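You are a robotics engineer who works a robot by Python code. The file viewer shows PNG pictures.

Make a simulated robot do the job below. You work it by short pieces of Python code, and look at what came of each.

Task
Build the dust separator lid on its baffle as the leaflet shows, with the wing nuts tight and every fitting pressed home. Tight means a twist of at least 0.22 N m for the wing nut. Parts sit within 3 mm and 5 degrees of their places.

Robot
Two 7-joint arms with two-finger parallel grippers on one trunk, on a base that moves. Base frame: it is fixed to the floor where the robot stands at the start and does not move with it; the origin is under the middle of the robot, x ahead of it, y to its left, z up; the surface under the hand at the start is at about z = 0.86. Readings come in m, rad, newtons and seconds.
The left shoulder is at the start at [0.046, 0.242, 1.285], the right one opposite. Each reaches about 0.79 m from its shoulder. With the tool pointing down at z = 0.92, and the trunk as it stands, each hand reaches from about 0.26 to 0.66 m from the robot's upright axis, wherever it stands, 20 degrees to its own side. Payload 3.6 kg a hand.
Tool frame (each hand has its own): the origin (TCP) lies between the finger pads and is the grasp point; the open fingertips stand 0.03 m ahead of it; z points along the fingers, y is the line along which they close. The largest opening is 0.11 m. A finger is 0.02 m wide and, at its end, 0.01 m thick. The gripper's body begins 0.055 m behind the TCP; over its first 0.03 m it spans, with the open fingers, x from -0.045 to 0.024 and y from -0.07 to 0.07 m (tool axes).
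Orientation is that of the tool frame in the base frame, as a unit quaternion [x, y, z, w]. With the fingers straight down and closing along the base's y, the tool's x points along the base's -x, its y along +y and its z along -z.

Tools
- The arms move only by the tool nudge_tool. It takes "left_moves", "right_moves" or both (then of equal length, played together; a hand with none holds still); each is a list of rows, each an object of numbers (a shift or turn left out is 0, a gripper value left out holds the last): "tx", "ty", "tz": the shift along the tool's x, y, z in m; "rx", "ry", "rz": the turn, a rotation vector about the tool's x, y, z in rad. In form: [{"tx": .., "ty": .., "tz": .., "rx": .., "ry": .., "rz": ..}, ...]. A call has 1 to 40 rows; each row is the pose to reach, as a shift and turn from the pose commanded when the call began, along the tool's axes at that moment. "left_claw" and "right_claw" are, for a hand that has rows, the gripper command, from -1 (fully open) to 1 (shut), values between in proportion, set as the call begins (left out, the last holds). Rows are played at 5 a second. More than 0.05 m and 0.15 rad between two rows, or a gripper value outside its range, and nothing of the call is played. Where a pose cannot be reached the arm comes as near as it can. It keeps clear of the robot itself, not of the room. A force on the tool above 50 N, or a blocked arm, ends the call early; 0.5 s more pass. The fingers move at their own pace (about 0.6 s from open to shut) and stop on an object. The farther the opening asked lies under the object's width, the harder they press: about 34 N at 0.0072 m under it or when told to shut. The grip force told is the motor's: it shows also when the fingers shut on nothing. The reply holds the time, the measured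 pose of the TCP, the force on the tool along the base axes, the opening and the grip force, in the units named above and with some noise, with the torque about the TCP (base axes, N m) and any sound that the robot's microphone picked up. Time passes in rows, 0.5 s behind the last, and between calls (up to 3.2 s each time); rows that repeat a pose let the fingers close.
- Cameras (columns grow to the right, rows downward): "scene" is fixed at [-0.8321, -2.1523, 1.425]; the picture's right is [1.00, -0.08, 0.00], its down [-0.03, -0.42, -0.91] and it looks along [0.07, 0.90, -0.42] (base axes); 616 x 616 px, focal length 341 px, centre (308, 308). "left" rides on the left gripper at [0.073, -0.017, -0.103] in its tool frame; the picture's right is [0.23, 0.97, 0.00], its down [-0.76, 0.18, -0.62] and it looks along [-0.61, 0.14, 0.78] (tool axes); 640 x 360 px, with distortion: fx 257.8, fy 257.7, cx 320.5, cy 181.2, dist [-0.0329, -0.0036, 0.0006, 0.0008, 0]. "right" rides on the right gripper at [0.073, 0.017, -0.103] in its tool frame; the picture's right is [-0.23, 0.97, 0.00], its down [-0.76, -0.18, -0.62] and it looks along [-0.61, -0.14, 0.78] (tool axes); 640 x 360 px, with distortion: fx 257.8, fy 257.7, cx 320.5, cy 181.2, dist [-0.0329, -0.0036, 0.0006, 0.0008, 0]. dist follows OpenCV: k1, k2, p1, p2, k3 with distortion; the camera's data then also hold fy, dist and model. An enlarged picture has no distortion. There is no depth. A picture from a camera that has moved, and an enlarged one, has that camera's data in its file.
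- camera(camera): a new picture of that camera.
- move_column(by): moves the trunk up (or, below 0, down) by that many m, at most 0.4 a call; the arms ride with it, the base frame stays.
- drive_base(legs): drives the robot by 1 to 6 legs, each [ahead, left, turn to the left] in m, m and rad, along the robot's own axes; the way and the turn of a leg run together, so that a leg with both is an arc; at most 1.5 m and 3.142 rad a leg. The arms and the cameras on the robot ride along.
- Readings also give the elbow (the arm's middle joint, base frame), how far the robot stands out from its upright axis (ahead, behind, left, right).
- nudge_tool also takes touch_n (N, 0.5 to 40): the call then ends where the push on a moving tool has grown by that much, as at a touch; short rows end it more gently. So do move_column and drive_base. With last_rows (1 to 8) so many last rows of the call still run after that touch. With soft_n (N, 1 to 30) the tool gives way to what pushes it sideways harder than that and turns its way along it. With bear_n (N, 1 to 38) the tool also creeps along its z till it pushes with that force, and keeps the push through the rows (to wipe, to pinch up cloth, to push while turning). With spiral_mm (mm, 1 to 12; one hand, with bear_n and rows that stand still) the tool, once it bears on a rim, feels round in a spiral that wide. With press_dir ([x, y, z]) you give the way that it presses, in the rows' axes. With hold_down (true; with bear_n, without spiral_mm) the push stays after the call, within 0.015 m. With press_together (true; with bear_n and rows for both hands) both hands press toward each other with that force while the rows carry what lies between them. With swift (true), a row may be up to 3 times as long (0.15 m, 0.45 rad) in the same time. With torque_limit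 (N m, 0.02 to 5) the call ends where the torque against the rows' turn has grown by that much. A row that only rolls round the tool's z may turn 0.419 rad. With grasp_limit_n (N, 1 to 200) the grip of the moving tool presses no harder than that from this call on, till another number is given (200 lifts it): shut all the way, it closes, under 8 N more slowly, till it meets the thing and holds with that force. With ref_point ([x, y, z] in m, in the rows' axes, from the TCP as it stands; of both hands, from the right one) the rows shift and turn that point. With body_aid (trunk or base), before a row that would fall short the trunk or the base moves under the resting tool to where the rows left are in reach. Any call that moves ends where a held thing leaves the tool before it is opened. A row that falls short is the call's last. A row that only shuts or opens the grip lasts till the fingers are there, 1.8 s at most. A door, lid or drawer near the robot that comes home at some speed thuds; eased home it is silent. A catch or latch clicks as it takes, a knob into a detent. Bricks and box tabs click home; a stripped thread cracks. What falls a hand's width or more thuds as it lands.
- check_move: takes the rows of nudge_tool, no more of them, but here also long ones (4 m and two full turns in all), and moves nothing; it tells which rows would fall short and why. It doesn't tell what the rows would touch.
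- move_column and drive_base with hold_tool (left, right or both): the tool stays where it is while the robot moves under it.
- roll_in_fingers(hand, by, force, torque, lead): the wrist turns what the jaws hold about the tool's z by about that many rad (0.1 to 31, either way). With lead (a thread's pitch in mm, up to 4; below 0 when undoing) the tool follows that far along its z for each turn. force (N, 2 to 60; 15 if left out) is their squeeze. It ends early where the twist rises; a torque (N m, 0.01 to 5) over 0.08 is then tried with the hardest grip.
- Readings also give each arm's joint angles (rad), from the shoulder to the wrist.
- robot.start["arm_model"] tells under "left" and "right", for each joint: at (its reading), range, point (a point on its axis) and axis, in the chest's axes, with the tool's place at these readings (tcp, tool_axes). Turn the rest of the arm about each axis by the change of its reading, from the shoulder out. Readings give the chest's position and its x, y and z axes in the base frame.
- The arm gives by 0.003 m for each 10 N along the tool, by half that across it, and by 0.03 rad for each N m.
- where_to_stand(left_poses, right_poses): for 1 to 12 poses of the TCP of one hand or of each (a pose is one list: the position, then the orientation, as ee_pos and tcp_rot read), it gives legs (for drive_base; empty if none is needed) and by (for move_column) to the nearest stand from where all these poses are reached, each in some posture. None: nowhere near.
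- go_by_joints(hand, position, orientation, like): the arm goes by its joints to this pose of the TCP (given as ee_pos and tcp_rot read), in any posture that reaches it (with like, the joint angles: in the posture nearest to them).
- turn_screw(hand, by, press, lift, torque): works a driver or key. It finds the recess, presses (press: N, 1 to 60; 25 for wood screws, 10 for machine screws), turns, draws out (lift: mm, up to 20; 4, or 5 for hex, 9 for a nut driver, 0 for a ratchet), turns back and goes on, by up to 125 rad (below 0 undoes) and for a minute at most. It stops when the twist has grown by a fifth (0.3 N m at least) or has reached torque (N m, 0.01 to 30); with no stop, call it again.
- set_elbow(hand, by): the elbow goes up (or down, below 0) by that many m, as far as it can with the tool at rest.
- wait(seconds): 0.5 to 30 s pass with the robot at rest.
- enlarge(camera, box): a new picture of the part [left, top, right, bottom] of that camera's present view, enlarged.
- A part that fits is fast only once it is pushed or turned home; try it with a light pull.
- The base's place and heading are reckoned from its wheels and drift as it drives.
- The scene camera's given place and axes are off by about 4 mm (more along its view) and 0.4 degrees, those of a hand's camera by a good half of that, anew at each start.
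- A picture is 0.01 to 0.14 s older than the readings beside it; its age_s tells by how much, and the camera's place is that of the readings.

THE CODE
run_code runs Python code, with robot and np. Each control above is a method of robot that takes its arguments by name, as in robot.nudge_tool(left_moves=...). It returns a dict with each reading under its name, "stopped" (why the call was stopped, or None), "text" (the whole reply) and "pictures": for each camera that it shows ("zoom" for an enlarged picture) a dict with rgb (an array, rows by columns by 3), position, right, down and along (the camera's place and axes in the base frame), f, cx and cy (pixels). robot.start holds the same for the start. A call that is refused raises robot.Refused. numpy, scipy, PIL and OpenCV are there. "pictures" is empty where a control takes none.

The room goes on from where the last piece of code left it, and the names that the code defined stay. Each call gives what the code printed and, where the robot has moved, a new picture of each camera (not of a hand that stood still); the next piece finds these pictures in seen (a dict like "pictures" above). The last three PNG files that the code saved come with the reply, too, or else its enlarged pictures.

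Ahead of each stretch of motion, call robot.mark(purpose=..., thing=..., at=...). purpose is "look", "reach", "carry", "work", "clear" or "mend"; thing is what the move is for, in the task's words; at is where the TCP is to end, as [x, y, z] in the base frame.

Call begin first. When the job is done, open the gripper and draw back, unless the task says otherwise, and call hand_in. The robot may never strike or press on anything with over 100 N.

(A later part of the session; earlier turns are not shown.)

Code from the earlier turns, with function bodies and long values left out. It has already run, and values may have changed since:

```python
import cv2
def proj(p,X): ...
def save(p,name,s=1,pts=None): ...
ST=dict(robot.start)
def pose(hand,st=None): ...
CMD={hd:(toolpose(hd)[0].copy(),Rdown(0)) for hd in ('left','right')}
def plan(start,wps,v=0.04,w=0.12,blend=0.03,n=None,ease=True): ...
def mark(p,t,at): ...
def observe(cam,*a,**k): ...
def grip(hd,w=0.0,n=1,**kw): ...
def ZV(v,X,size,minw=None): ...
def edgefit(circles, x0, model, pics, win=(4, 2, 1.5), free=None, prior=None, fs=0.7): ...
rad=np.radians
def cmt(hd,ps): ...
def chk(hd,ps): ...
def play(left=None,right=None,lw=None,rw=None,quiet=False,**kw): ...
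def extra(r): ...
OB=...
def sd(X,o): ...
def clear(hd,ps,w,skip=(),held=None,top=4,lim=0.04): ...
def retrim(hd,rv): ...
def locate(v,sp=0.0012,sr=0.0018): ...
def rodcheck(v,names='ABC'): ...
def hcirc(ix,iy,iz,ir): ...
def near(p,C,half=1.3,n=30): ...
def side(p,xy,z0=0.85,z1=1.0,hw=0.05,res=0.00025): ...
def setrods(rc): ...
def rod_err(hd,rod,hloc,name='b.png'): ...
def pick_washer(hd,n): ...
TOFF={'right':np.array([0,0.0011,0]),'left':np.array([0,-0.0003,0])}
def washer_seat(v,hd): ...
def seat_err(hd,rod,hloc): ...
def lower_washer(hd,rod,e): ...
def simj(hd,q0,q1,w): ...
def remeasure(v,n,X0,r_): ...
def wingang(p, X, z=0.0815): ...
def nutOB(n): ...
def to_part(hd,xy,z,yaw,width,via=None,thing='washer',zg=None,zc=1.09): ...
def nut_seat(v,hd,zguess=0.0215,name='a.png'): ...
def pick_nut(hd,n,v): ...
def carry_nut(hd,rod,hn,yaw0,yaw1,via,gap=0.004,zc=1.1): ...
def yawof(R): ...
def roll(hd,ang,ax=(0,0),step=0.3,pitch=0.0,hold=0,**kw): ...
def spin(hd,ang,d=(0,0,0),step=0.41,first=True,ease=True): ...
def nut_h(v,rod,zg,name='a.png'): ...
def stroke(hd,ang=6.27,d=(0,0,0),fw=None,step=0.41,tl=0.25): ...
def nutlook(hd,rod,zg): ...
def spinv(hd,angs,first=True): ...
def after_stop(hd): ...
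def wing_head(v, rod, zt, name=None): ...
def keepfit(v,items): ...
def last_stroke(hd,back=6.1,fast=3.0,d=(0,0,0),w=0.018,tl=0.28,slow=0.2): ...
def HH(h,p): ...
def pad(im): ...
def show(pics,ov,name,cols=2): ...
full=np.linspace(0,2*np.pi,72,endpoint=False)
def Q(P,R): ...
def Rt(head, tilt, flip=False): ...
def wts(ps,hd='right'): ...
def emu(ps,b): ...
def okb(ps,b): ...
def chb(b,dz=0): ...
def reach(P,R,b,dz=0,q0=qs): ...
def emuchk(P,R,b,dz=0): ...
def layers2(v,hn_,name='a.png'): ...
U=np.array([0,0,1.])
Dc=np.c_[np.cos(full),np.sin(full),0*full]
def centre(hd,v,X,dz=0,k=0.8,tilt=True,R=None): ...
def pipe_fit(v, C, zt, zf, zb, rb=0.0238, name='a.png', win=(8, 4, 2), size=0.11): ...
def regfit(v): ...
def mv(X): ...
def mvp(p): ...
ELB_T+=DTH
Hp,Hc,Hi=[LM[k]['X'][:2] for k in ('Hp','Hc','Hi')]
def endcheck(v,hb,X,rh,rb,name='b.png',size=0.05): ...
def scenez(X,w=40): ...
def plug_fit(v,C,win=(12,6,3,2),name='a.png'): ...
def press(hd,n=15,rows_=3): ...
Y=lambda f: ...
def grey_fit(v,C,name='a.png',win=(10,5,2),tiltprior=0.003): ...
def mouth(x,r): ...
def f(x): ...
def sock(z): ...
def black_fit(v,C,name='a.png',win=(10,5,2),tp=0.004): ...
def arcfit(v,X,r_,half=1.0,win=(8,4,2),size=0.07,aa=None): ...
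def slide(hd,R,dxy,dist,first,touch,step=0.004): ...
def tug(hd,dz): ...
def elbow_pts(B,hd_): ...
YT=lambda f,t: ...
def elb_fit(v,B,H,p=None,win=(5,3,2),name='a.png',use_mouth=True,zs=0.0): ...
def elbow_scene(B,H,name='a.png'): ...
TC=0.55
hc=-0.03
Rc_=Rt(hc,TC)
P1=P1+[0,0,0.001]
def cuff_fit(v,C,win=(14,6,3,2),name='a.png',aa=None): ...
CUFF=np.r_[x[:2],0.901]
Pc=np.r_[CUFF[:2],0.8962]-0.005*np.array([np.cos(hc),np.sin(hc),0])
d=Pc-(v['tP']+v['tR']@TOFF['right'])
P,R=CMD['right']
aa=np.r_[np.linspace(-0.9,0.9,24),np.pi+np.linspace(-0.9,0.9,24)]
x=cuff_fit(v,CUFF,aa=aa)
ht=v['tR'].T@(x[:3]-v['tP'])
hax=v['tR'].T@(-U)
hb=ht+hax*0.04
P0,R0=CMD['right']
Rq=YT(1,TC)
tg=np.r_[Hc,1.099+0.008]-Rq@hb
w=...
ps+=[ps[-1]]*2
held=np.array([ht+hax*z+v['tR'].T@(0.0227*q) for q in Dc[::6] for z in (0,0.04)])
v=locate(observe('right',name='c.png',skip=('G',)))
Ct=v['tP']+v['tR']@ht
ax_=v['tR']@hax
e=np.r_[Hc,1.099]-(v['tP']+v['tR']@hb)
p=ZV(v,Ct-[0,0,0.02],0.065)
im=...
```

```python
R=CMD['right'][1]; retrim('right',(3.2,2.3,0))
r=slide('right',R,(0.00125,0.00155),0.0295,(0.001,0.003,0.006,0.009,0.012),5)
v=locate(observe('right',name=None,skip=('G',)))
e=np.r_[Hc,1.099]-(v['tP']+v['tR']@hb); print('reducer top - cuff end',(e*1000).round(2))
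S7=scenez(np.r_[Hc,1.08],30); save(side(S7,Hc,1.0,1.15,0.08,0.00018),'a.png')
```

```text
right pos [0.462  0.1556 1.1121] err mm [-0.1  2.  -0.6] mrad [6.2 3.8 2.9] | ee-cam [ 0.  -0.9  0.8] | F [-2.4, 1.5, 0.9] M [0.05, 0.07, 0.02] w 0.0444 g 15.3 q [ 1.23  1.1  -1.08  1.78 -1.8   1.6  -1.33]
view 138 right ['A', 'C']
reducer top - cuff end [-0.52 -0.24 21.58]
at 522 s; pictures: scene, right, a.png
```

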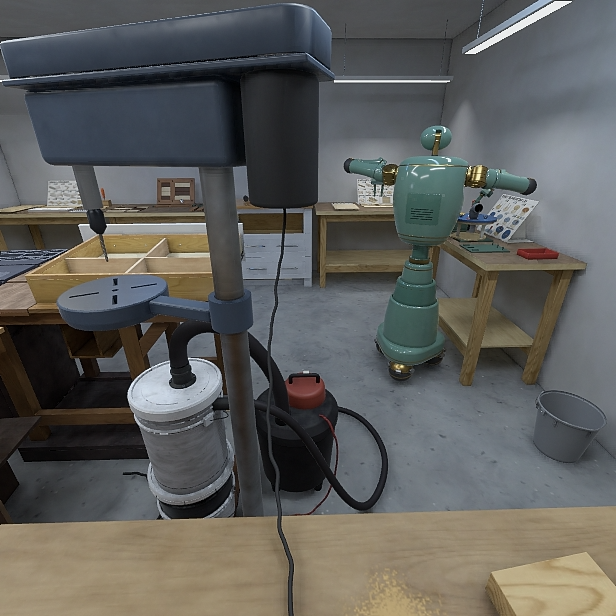

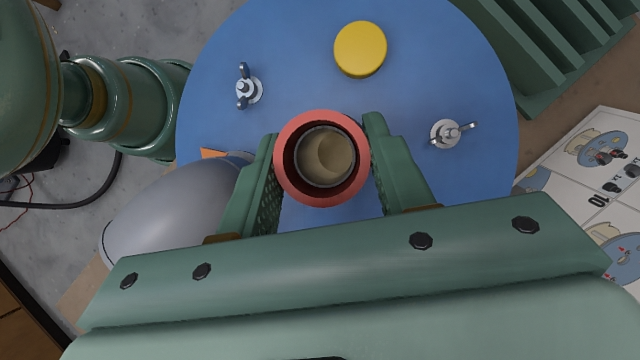

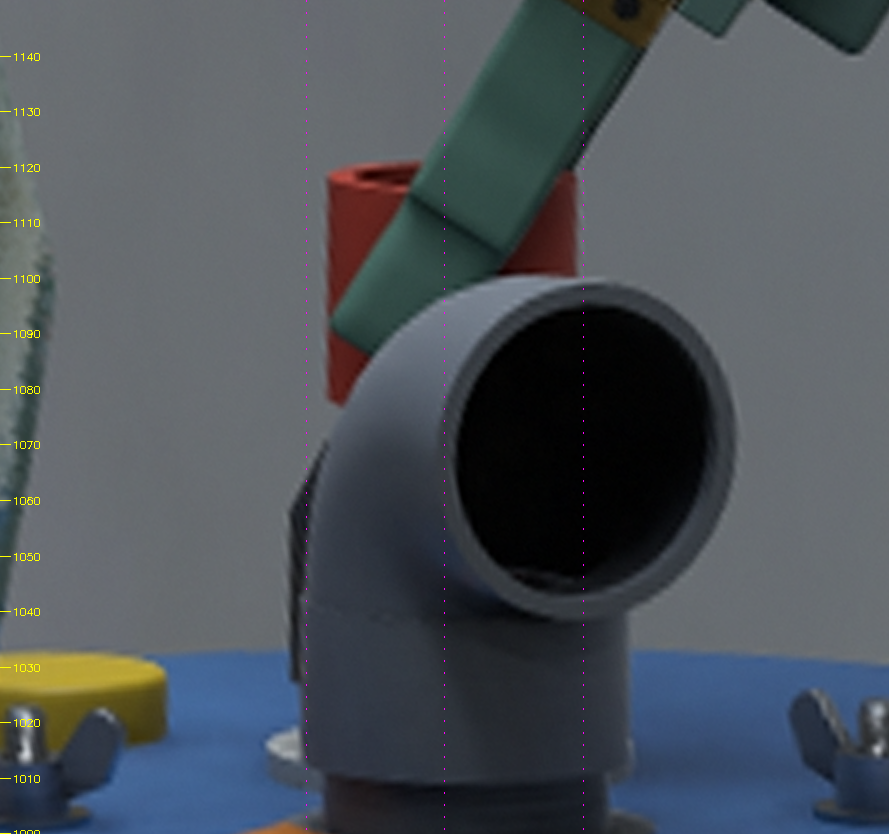

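```python
mark('work','red cuff',CMD['right'][0]-[0,0,0.009])
P,R=CMD['right']; P=P+[-0.0005,0.0002,0]; z0=pose('right')[0][2]
r=play(right=[(P,R)]*2+[(P-[0,0,z],R) for z in (0.002,0.004,0.0055,0.0068,0.008,0.0092,0.0104,0.0112,0.0112)],rw=0.0,grasp_limit_n=2)
print('sank',(z0-pose('right')[0][2])*1000)
S7=scenez(np.r_[Hc,1.08],30); save(side(S7,Hc,1.0,1.15,0.08,0.00018),'a.png')
```

```text
>> ['heard: pop, snap']
right pos [0.4613 0.1543 1.104 ] err mm [-0.3  0.4  2.5] mrad [2.5 2.5 1. ] | ee-cam [ 1.2  0.2 -0.6] | F [-0.2, 1.4, 2.5] M [0.04, 0.03, 0.02] w 0.0448 g 3.6 q [ 1.24  1.1  -1.13  1.78 -1.77  1.56 -1.32]
sank 9.500000000000064
at 525 s; pictures: scene, right, a.png
```

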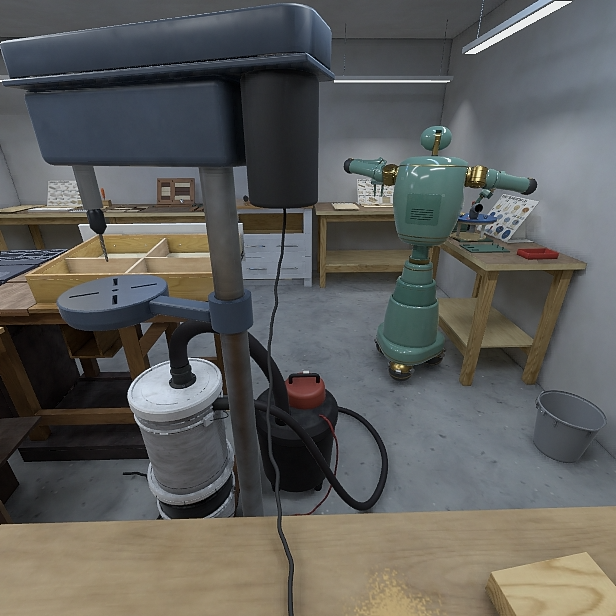

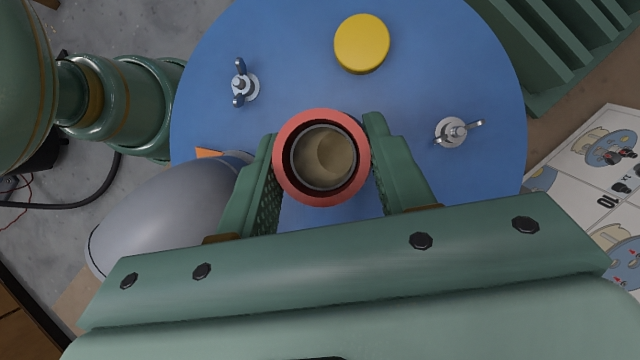

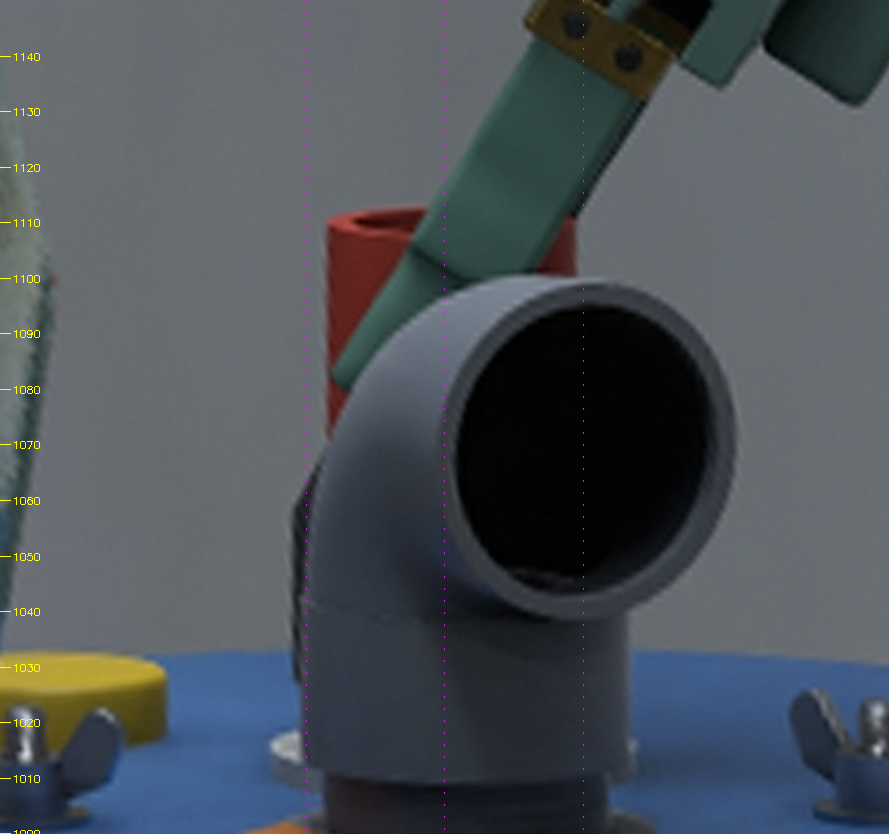

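```python
mark('mend','white pipe',CMD['right'][0]+[0,0,0.005])
P,R=CMD['right']; z0=pose('right')[0][2]
r=play(right=[(P+[0,0,z],R) for z in (0.002,0.004,0.0055,0.0055,0.0055)],rw=0.0,grasp_limit_n=5)
print('rose',(pose('right')[0][2]-z0)*1000,r.get('right_mean force'))
S8=scenez(np.r_[Hc,1.08],30); save(np.hstack([side(S7,Hc,0.995,1.125,0.05,0.00016),side(S8,Hc,0.995,1.125,0.05,0.00016)]),'a.png')
```

```text
right pos [0.4624 0.1539 1.1072] err mm [0.8 0.  0.2] mrad [-2.   3.2  0.5] | ee-cam [-0.7  0.2  0.2] | F [-0.7, 0.2, -0.9] M [-0.02, -0.01, -0.01] w 0.0447 g 2.6 q [ 1.25  1.1  -1.13  1.78 -1.78  1.58 -1.32]
rose 4.0000000000000036 [0.19, -0.09, -1.36]
at 526 s; pictures: scene, right, a.png
```

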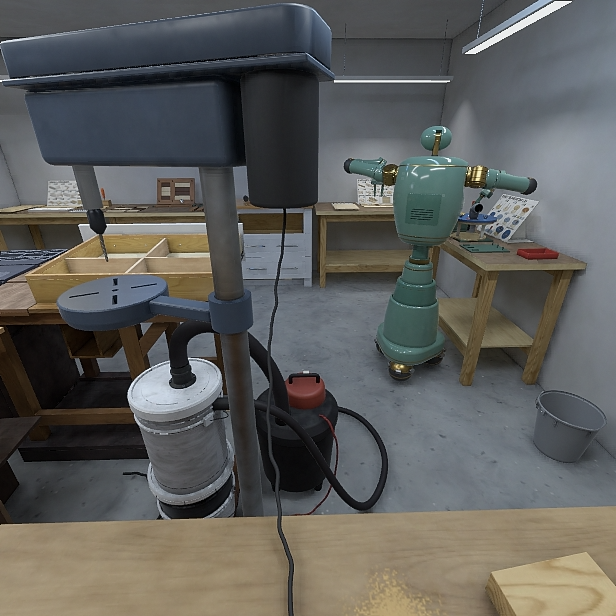

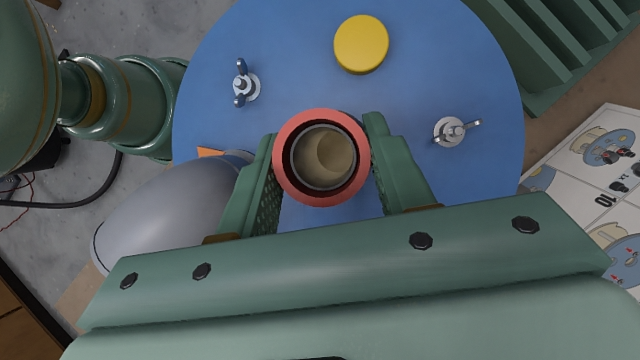

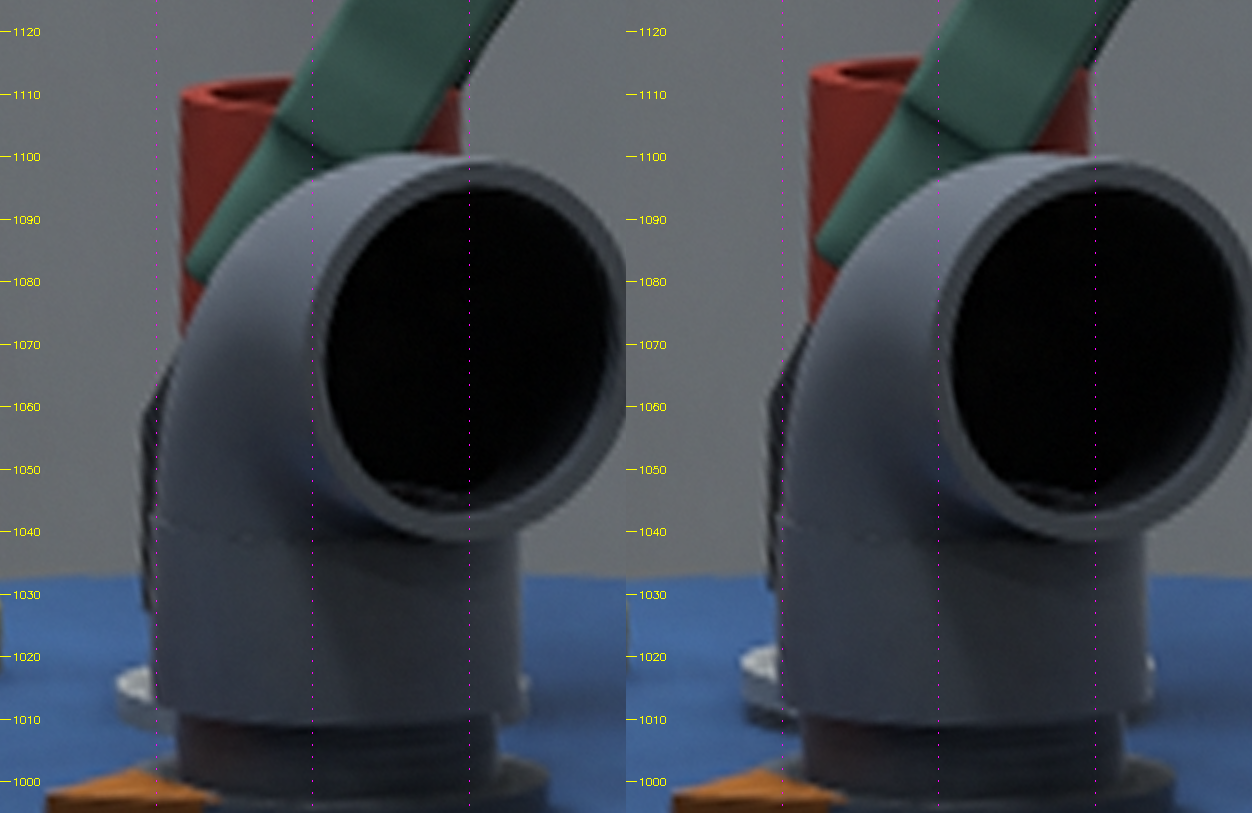

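```python
OB['cuff']=('c',np.r_[Hc,1.089],U,0.0227,0.02)
v=locate(observe('right',name=None,skip=('G',)))
P,R=CMD['right']; err=(v['tP']+v['tR']@TOFF['right'])-P; print('true - cmd',(err*1000).round(1))
T2=0.72; hq=rad(145); h_=np.array([np.cos(hq),np.sin(hq),0]); R2=Rt(hq,T2)
Pf=np.r_[Hc,1.016]-0.003*h_-R2@np.array([-0.009,0,0.029]); print(Pf)
Pd=P-[0,0,0.0045]
w=[(np.r_[Pf[:2],1.085]-err,R2),(Pf+[0,0,0.009]-err,R2)]
ps=[(Pd,R)]+plan((Pd,R),w,v=0.018,w=0.08,blend=0.01); ps+=[ps[-1]]
clear('right',[(p_+err,r_) for p_,r_ in ps],0.068,top=12); clear('right',[(Pf,R2)],0.0595,top=12); print(len(ps),cmt('right',ps+[(Pf-[0,0,0.008],R2)]))
# dense check of the palm against the cuff
Hb=np.array([(x_,y_,-0.055) for x_ in np.linspace(-0.045,0.024,24) for y_ in np.linspace(-0.03,0.03,21)]+[(0.024,y_,z_) for z_ in np.linspace(-0.11,-0.055,20) for y_ in np.linspace(-0.03,0.03,21)])
print([round(sd(p_+err+Hb@r_.T,OB['cuff']).min()*1000,1) for p_,r_ in ps+[(Pf-err,R2)]])
```

```text
view 139 right ['A', 'C']
true - cmd [ 1.  -1.4 -0.2]
[0.4695 0.1474 1.0437]
clearance [('black', 'finger', 5, 1), ('whiteF', 'finger', 8, 6), ('elbowM', 'body', 8, 6), ('white', 'finger', 9, 5), ('elbowS', 'body', 10, 6), ('cuff', 'body', 11, 6), ('cuff', 'finger', 11, 0), ('elbowS', 'finger', 12, 2), ('blue', 'finger', 13, 6), ('grey', 'finger', 16, 6), ('blackT', 'finger', 16, 0), ('greyF', 'finger', 17, 6)]
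clearance [('whiteF', 'finger', -1, 0), ('black', 'finger', 1, 0), ('elbowS', 'body', 1, 0), ('elbowM', 'body', 3, 0), ('blue', 'finger', 4, 0), ('white', 'finger', 5, 0), ('cuff', 'body', 11, 0), ('cuff', 'finger', 14, 0), ('blackT', 'body', 16, 0), ('elbowS', 'finger', 17, 0), ('blackT', 'finger', 19, 0), ('greyF', 'finger', 19, 0)]
8 every row is in reach
[np.float64(41.0), np.float64(39.5), np.float64(36.2), np.float64(32.2), np.float64(20.8), np.float64(12.3), np.float64(10.9), np.float64(10.9), np.float64(10.9)]
at 526 s; pictures: scene, 2551_zoom.png, 2552_zoom.png
```

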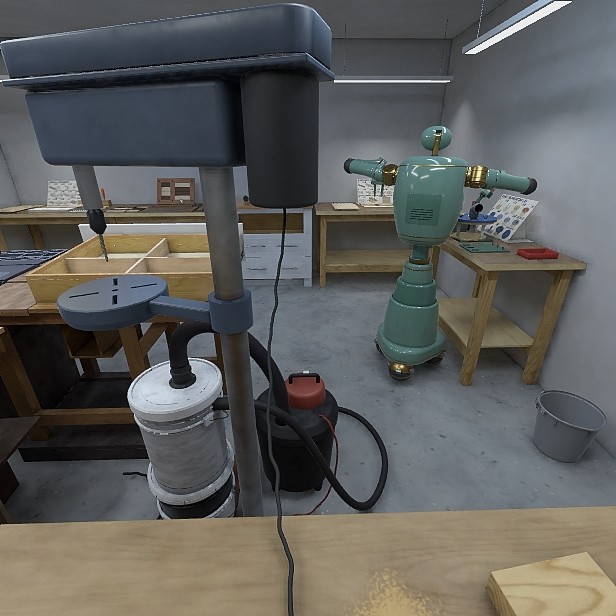

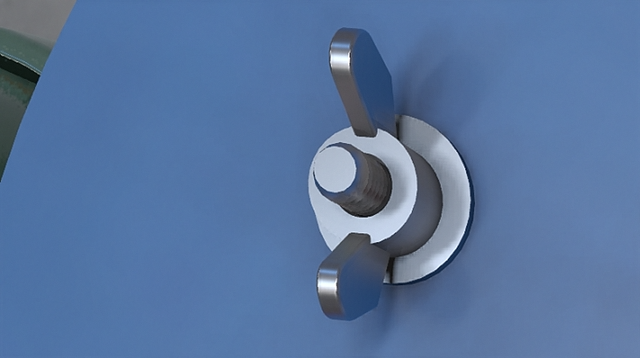

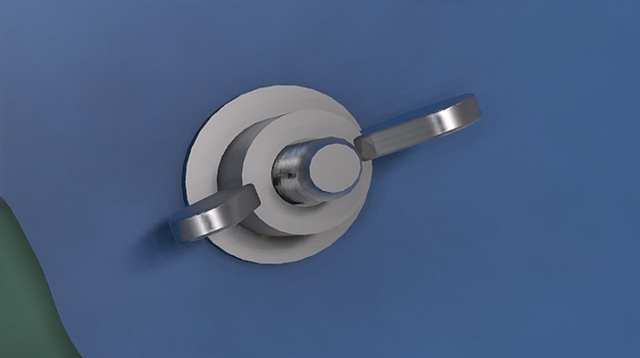

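```python
def hand_dense(w):
    o=[(x_,y_,z_) for x_ in np.linspace(-0.045,0.024,12) for y_ in np.linspace(-0.07,0.07,29) for z_ in (-0.055,-0.07,-0.085,-0.1,-0.11)]
    o+=[(x_,s*(w/2+t),z_) for s in (-1,1) for x_ in (-0.01,0,0.01) for t in (0.008,0.016) for z_ in np.linspace(-0.055,0.0,12)]+[(x_,s*(w/2+0.01),z_) for s in (-1,1) for x_ in (-0.01,0,0.01) for z_ in np.linspace(0,0.03,8)]
    return np.array(o)
for hd_ in (160,170,180,190,200):
    hq=rad(hd_); h_=np.array([np.cos(hq),np.sin(hq),0]); R2=Rt(hq,T2); Pf=np.r_[Hc,1.016]-0.003*h_-R2@np.array([-0.009,0,0.029])
    X=Pf+hand_dense(0.068)@R2.T
    print(hd_,{n:round(float(sd(X,OB[n]).min())*1000) for n in ('elbowS','elbowM','greyF','cuff','nutA','nutB','nutC','plug','leaflet')},cmt('right',[(Pf+[0,0,0.05],R2),(Pf-[0,0,0.008],R2)])[:60])
```

```text
160 {'elbowS': 17, 'elbowM': 22, 'greyF': 16, 'cuff': 11, 'nutA': 51, 'nutB': 23, 'nutC': 21, 'plug': 34, 'leaflet': 115} every row is in reach
170 {'elbowS': 18, 'elbowM': 35, 'greyF': 17, 'cuff': 11, 'nutA': 59, 'nutB': 20, 'nutC': 19, 'plug': 27, 'leaflet': 122} every row is in reach
180 {'elbowS': 19, 'elbowM': 42, 'greyF': 19, 'cuff': 11, 'nutA': 67, 'nutB': 18, 'nutC': 20, 'plug': 22, 'leaflet': 128} every row is in reach
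190 {'elbowS': 24, 'elbowM': 49, 'greyF': 23, 'cuff': 11, 'nutA': 71, 'nutB': 18, 'nutC': 23, 'plug': 19, 'leaflet': 119} every row is in reach
200 {'elbowS': 30, 'elbowM': 55, 'greyF': 28, 'cuff': 11, 'nutA': 63, 'nutB': 23, 'nutC': 23, 'plug': 19, 'leaflet': 114} every row is in reach
at 526 s; pictures: scene
```

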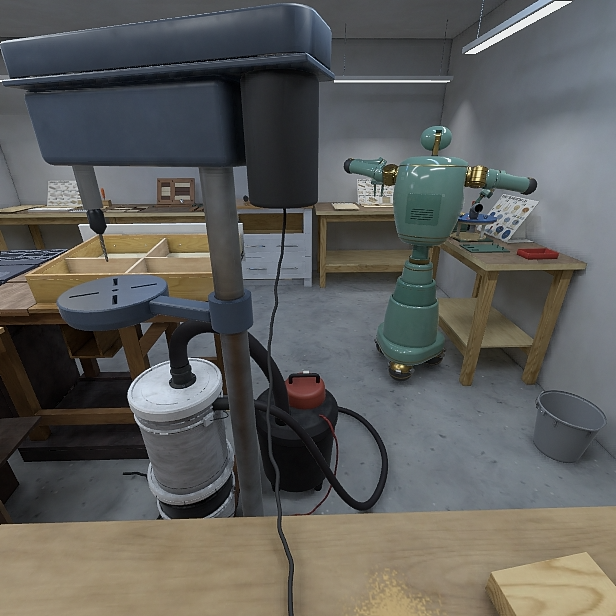

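```python
hq=rad(165); h_=np.array([np.cos(hq),np.sin(hq),0]); R2=Rt(hq,T2); Pf=np.r_[Hc,1.016]-0.003*h_-R2@np.array([-0.009,0,0.029])
P,R=CMD['right']; Pd=P-[0,0,0.0048]
r=play(right=[(P-[0,0,0.003],R),(Pd,R)],quiet=True)
w=[(np.r_[Pf[:2],1.09]-err,R2),(Pf+[0,0,0.009]-err,R2)]
ps=[(Pd,R)]+plan((Pd,R),w,v=0.018,w=0.10,blend=0.01); ps+=[ps[-1]]
clear('right',[(p_+err,r_) for p_,r_ in ps],0.068,top=8); assert chk('right',ps)
mark('mend','white pipe',Pf)
r=play(right=ps,rw=0.068)
v=locate(observe('right',name=None,skip=('G',)))
d=Pf-(v['tP']+v['tR']@TOFF['right']); print('to go',(d*1000).round(2),'in tool',(v['tR'].T@d*1000).round(2))
p=ZV(v,np.r_[Hc,1.04],0.12); save(p,'b.png',1.5,np.vstack([proj(p,np.r_[Hc,1.016]+0.033*Dc),proj(p,np.r_[Hc,1.109]+0.0227*Dc)])-0.5)
S8=scenez(np.r_[Hc,1.08],36); save(side(S8,Hc,0.99,1.16,0.11,0.00022),'a.png')
```

```text
clearance [('black', 'finger', 4, 3), ('whiteF', 'finger', 8, 8), ('white', 'finger', 9, 8), ('cuff', 'finger', 10, 3), ('cuff', 'body', 11, 8), ('blue', 'finger', 13, 8), ('elbowS', 'finger', 13, 0), ('blackT', 'finger', 16, 3)]
right pos [0.4721 0.1544 1.0535] err mm [1.3 0.8 0.6] mrad [-4.8  0.8  0.9] | ee-cam [-0.3  0.2 -0.1] | F [0.4, -0.8, 0.7] M [0.03, 0.0, -0.02] w 0.0679 g 0.0 q [ 1.18  1.   -1.19  1.48 -1.62  1.7  -1.96]
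view 140 right ['A', 'C', 'P6']
to go [ 0.46  0.03 -9.4 ] in tool [-6.53  0.21  6.78]
at 529 s; pictures: scene, right, b.png, a.png
```

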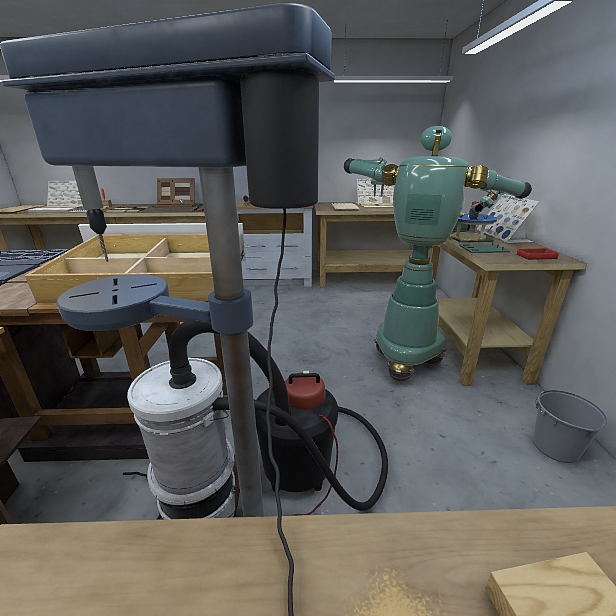

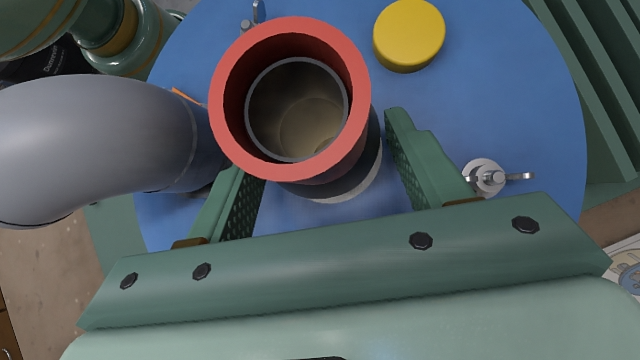

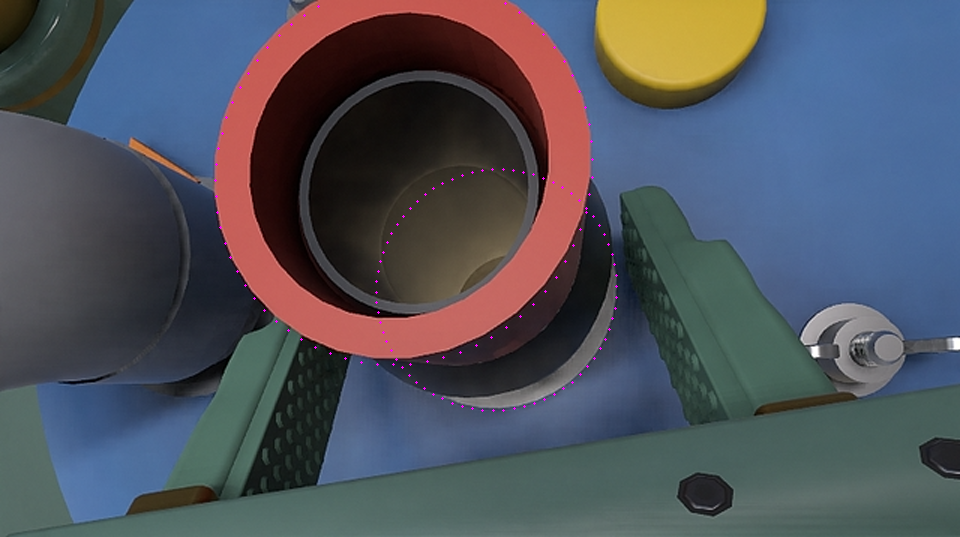

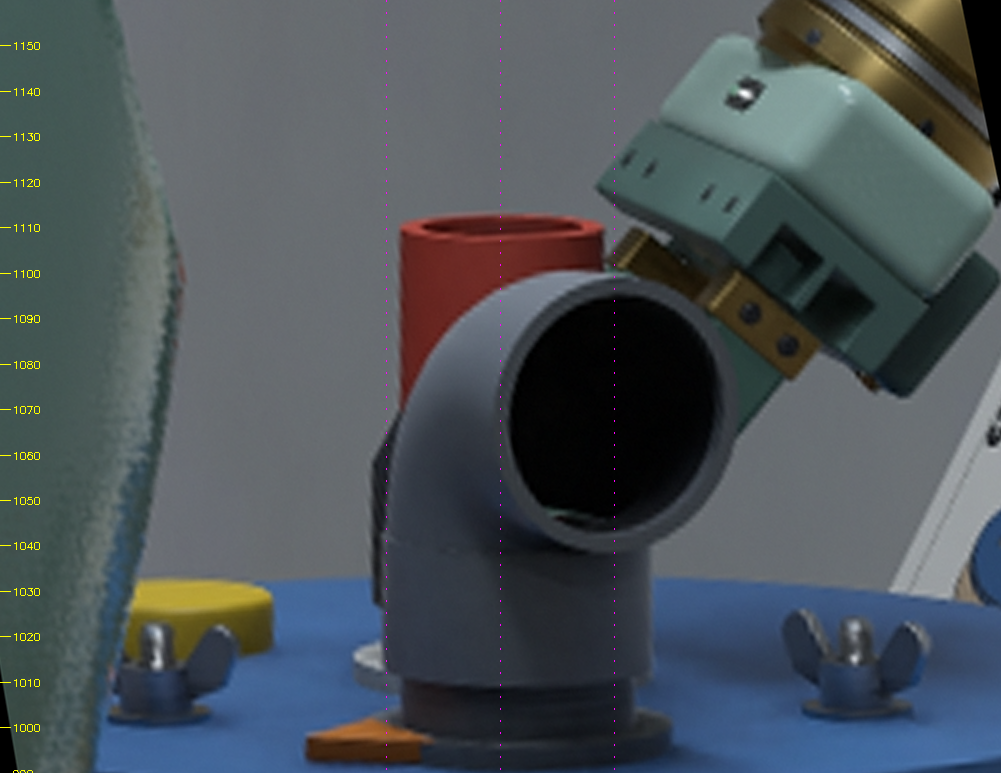

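```python
P,R=CMD['right']; P=P+[0.0002,0,0]; z0=pose('right')[0][2]
r=play(right=[(P,R)]+[(P-[0,0,z],R) for z in (0.004,0.0075,0.0095,0.0115,0.0135,0.015,0.015)],rw=0.0592,grasp_limit_n=8)
print('sank',(z0-pose('right')[0][2])*1000)
```

```text
>> ['heard: snap']
right pos [0.4711 0.1525 1.0437] err mm [ 0.1 -1.1  5.8] mrad [ 5.1  4.  -1.4] | ee-cam [0.2 0.9 0.1] | F [1.9, 1.0, 15.1] M [-0.13, 0.12, 0.03] w 0.0599 g 2.4 q [ 1.16  0.99 -1.19  1.46 -1.61  1.68 -1.98]
sank 9.599999999999831
at 531 s; pictures: scene, right
```

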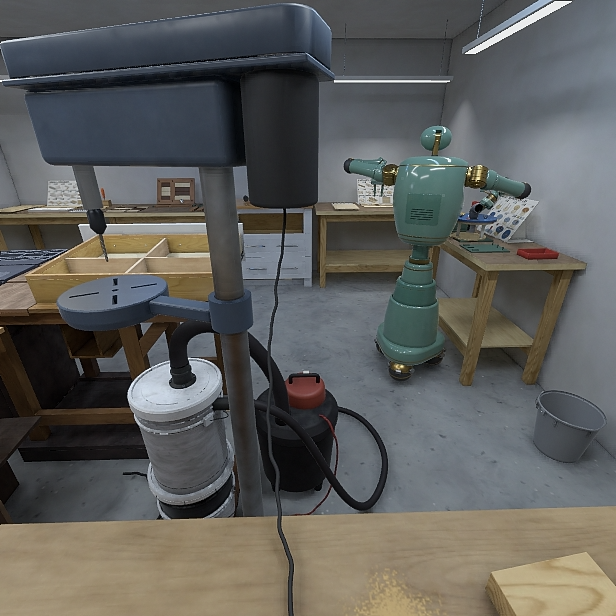

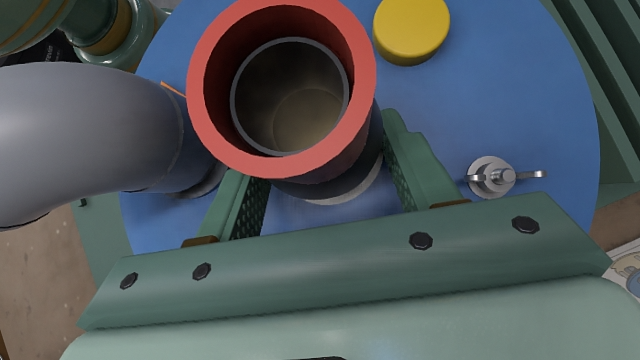

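```python
P,R=CMD['right']; P1=P+[0,0,0.008]; Rf=Rt(rad(165),0.35)
Pend=np.array([0.535,0.10,1.24])
w=[(P1+[0,0,0.02]-h_*0.012,R),(P1+[0,0,0.09]-h_*0.05,R),(Pend,Rf)]
ps=[(P+[0,0,0.005],R),(P1,R)]+plan((P1,R),w,v=0.03,w=0.1,blend=0.02); ps+=[ps[-1]]
clear('right',ps[1:],0.074,top=8); ok=chk('right',ps)
if ok:
    mark('clear','dust separator lid',Pend); r=play(right=ps,rw=0.074,grasp_limit_n=200); print(r['text'][-200:])
    v=locate(observe('right',name='c.png',skip=('G',)))
    p=ZV(v,np.r_[Hc,1.03],0.30); save(p,'a.png',1.8)
    S9=scenez(np.r_[Hc,0.99],60); save(S9,'b.png',1.6)
```

```text
clearance [('whiteF', 'finger', 3, 0), ('blue', 'finger', 6, 0), ('black', 'finger', 7, 0), ('cuff', 'body', 10, 0), ('white', 'finger', 11, 0), ('greyF', 'finger', 15, 0), ('cuff', 'finger', 15, 2), ('blackT', 'body', 16, 0)]
right pos [0.5363 0.0988 1.2411] err mm [ 1.3 -1.2  1.1] mrad [ 0.5  4.1 -3.3] | ee-cam [ 0.3  1.1 -1. ] | F [-0.2, 0.4, 0.9] M [0.02, 0.0, -0.05] w 0.074 g 0.0 q [ 1.78  1.11 -1.34  1.54 -2.01  2.32 -2.1 ]
ading: [0.0117, -0.1244, 1.07]
stands out: [0.517, 0.321, 0.605, 0.574]
chest position: [0.0218, -0.0999, 1.291]
chest axes: [[0.4797, 0.8746, -0.0707], [-0.8768, 0.4809, 0.0], [0.034, 0.062, 0.9975]]
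view 141 right ['C', 'P5', 'P6', 'P7', 'P8']
at 534 s; pictures: scene, right, c.png, a.png, b.png
```

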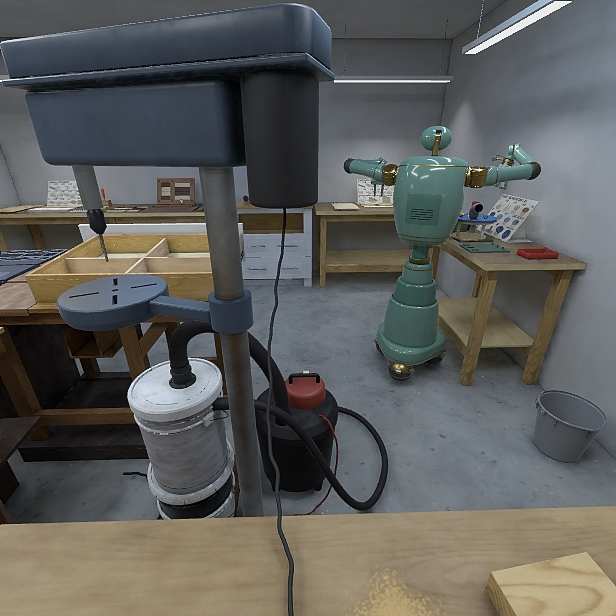

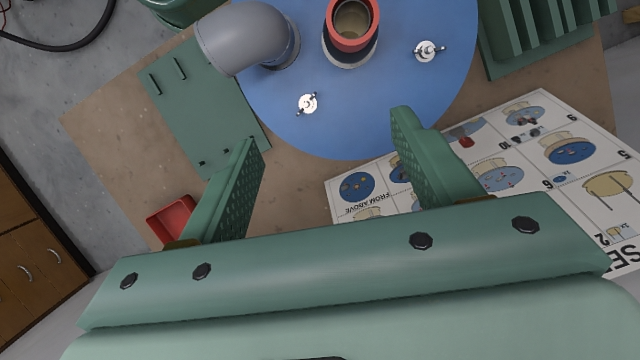

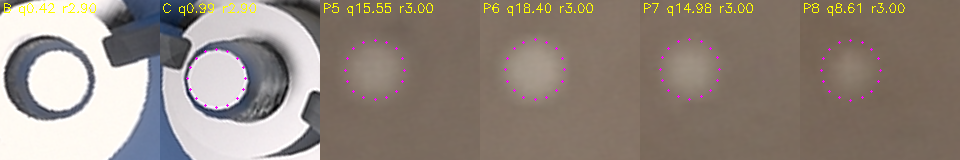

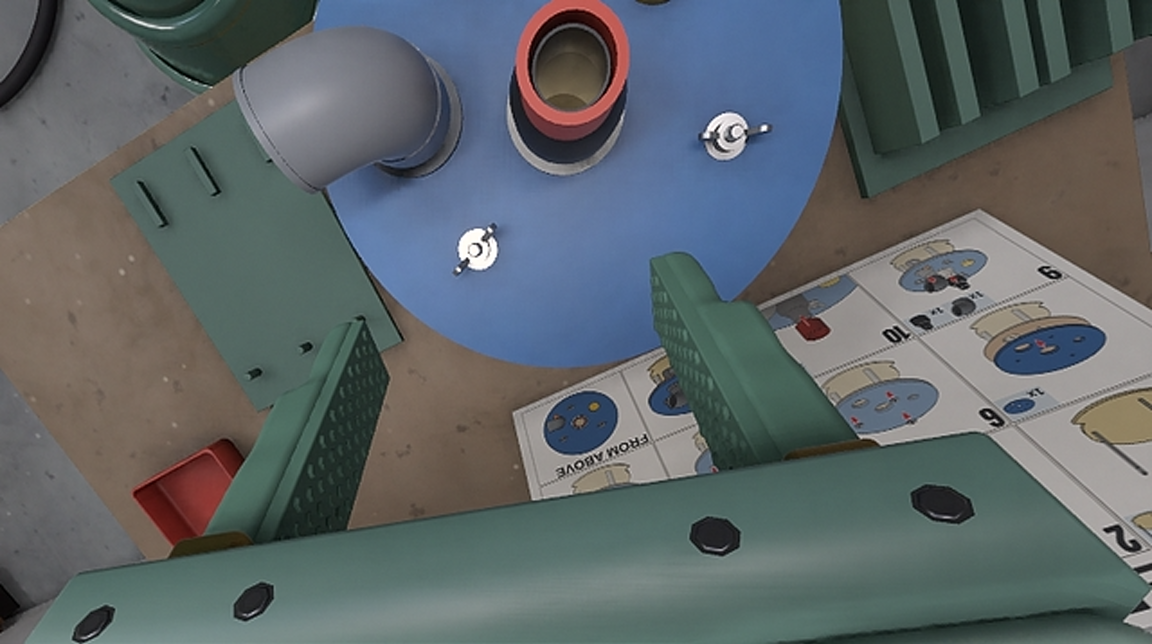

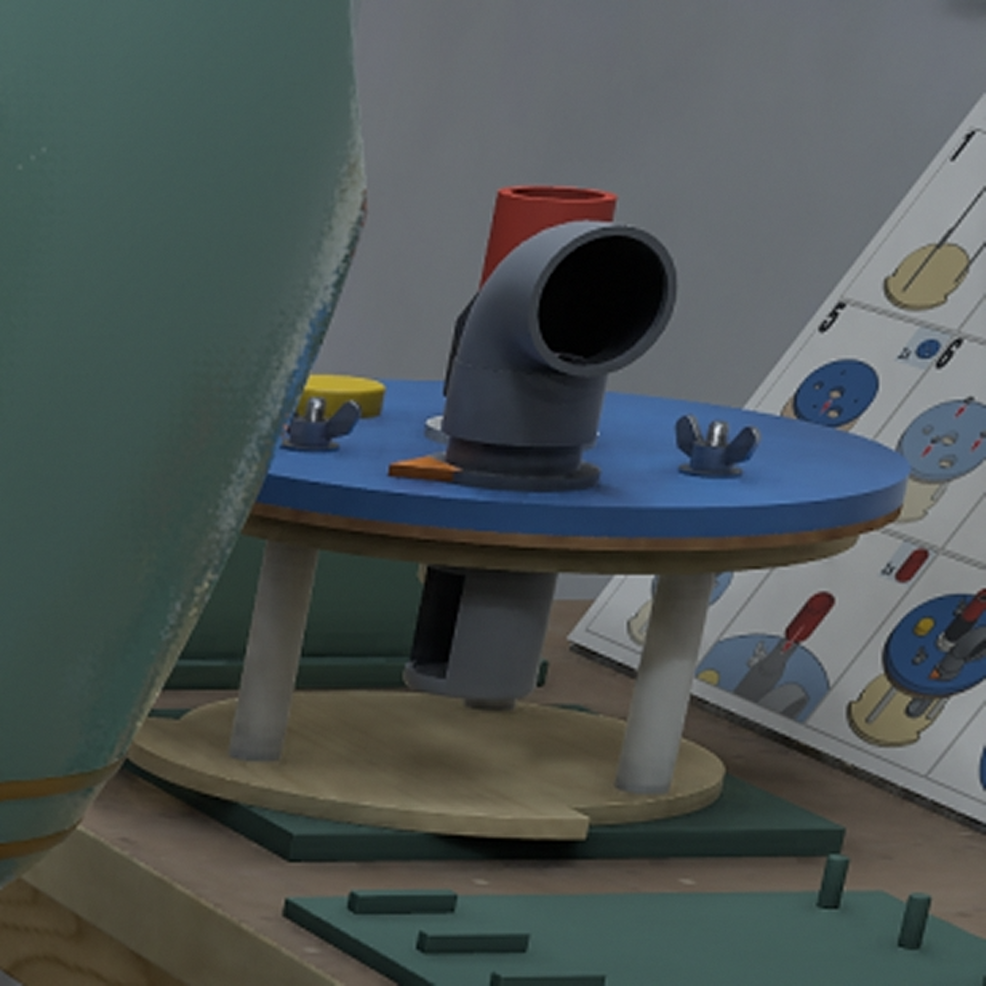

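```python
B=np.r_[Hi,1.026]; p=ZV(v,B+[0,-0.015,0.05],0.10)
def mo(x):
    m=np.array([np.cos(x[0]),np.sin(x[0]),0]); return np.r_[x[1:3],1.026+0.0606]+0.0468*m,np.array([-m[1],m[0],0]),U,0.0285
x,ov=edgefit([(mo,np.linspace(0.3,np.pi-0.3,40),[0]),(lambda x:(np.r_[x[1:3],1.016],np.array([1.,0,0]),np.array([0,1.,0]),0.033),near(p,B,0.9,30)+0.1,[0])],np.r_[ELB_T,Hi],None,[p],win=(8,4,2),prior=np.array([0.2,0.003,0.003]))
print('elbow heading',np.degrees(x[0]).round(1),'target',np.degrees(ELB_T).round(1),'axis off mm',((x[1:]-Hi)*1000).round(1)); save(p,'a.png',1.4,ov[0]-0.5)
rc=rodcheck(v,'BC')
Sx=scenez(np.r_[(Hc+Hi)/2,1.05],30)
save(np.hstack([side(Sx,Hi,0.99,1.13,0.06,0.0002),side(Sx,Hc,0.99,1.13,0.06,0.0002)]),'b.png')
print(ST['left_width'],ST['right_width'],ST['left_finger_force'],ST['right_finger_force'])
```

```text
n 73 inl 1.0 med 0.25
elbow heading -92.9 target -92.1 axis off mm [-0.6  0. ]
B [-0.45  0.02  0.  ] 1.0
C [-0.08  0.03  0.  ] 0.85
0.0397 0.074 0.0 0.0
at 534 s; pictures: a.png, r.png, b.png
```

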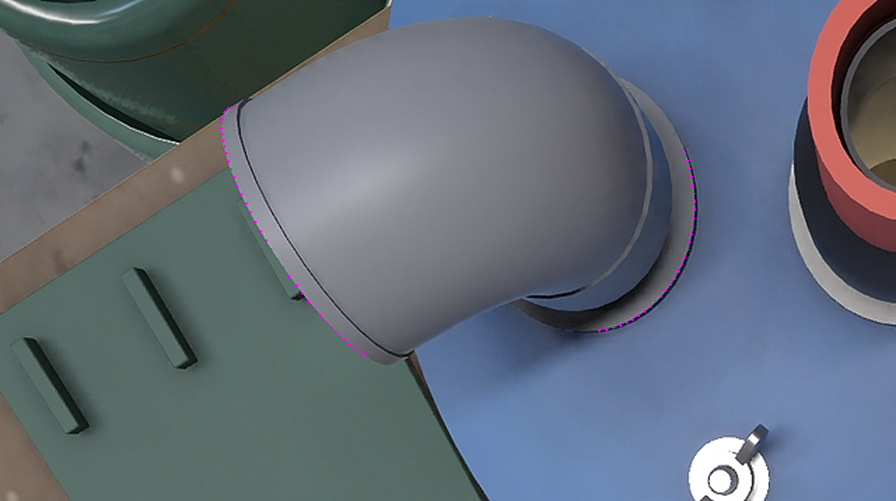

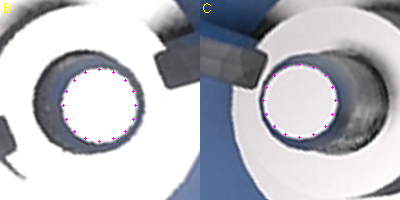

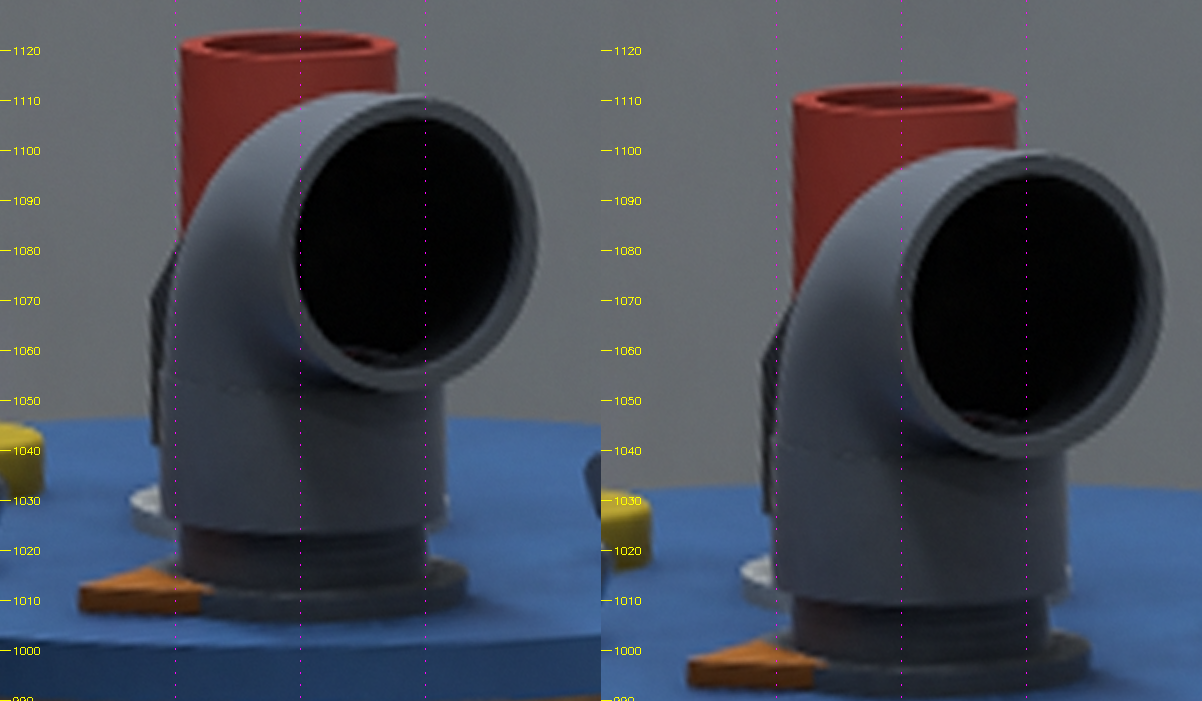

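Request:
hand_in()

```text
Handed in.
```

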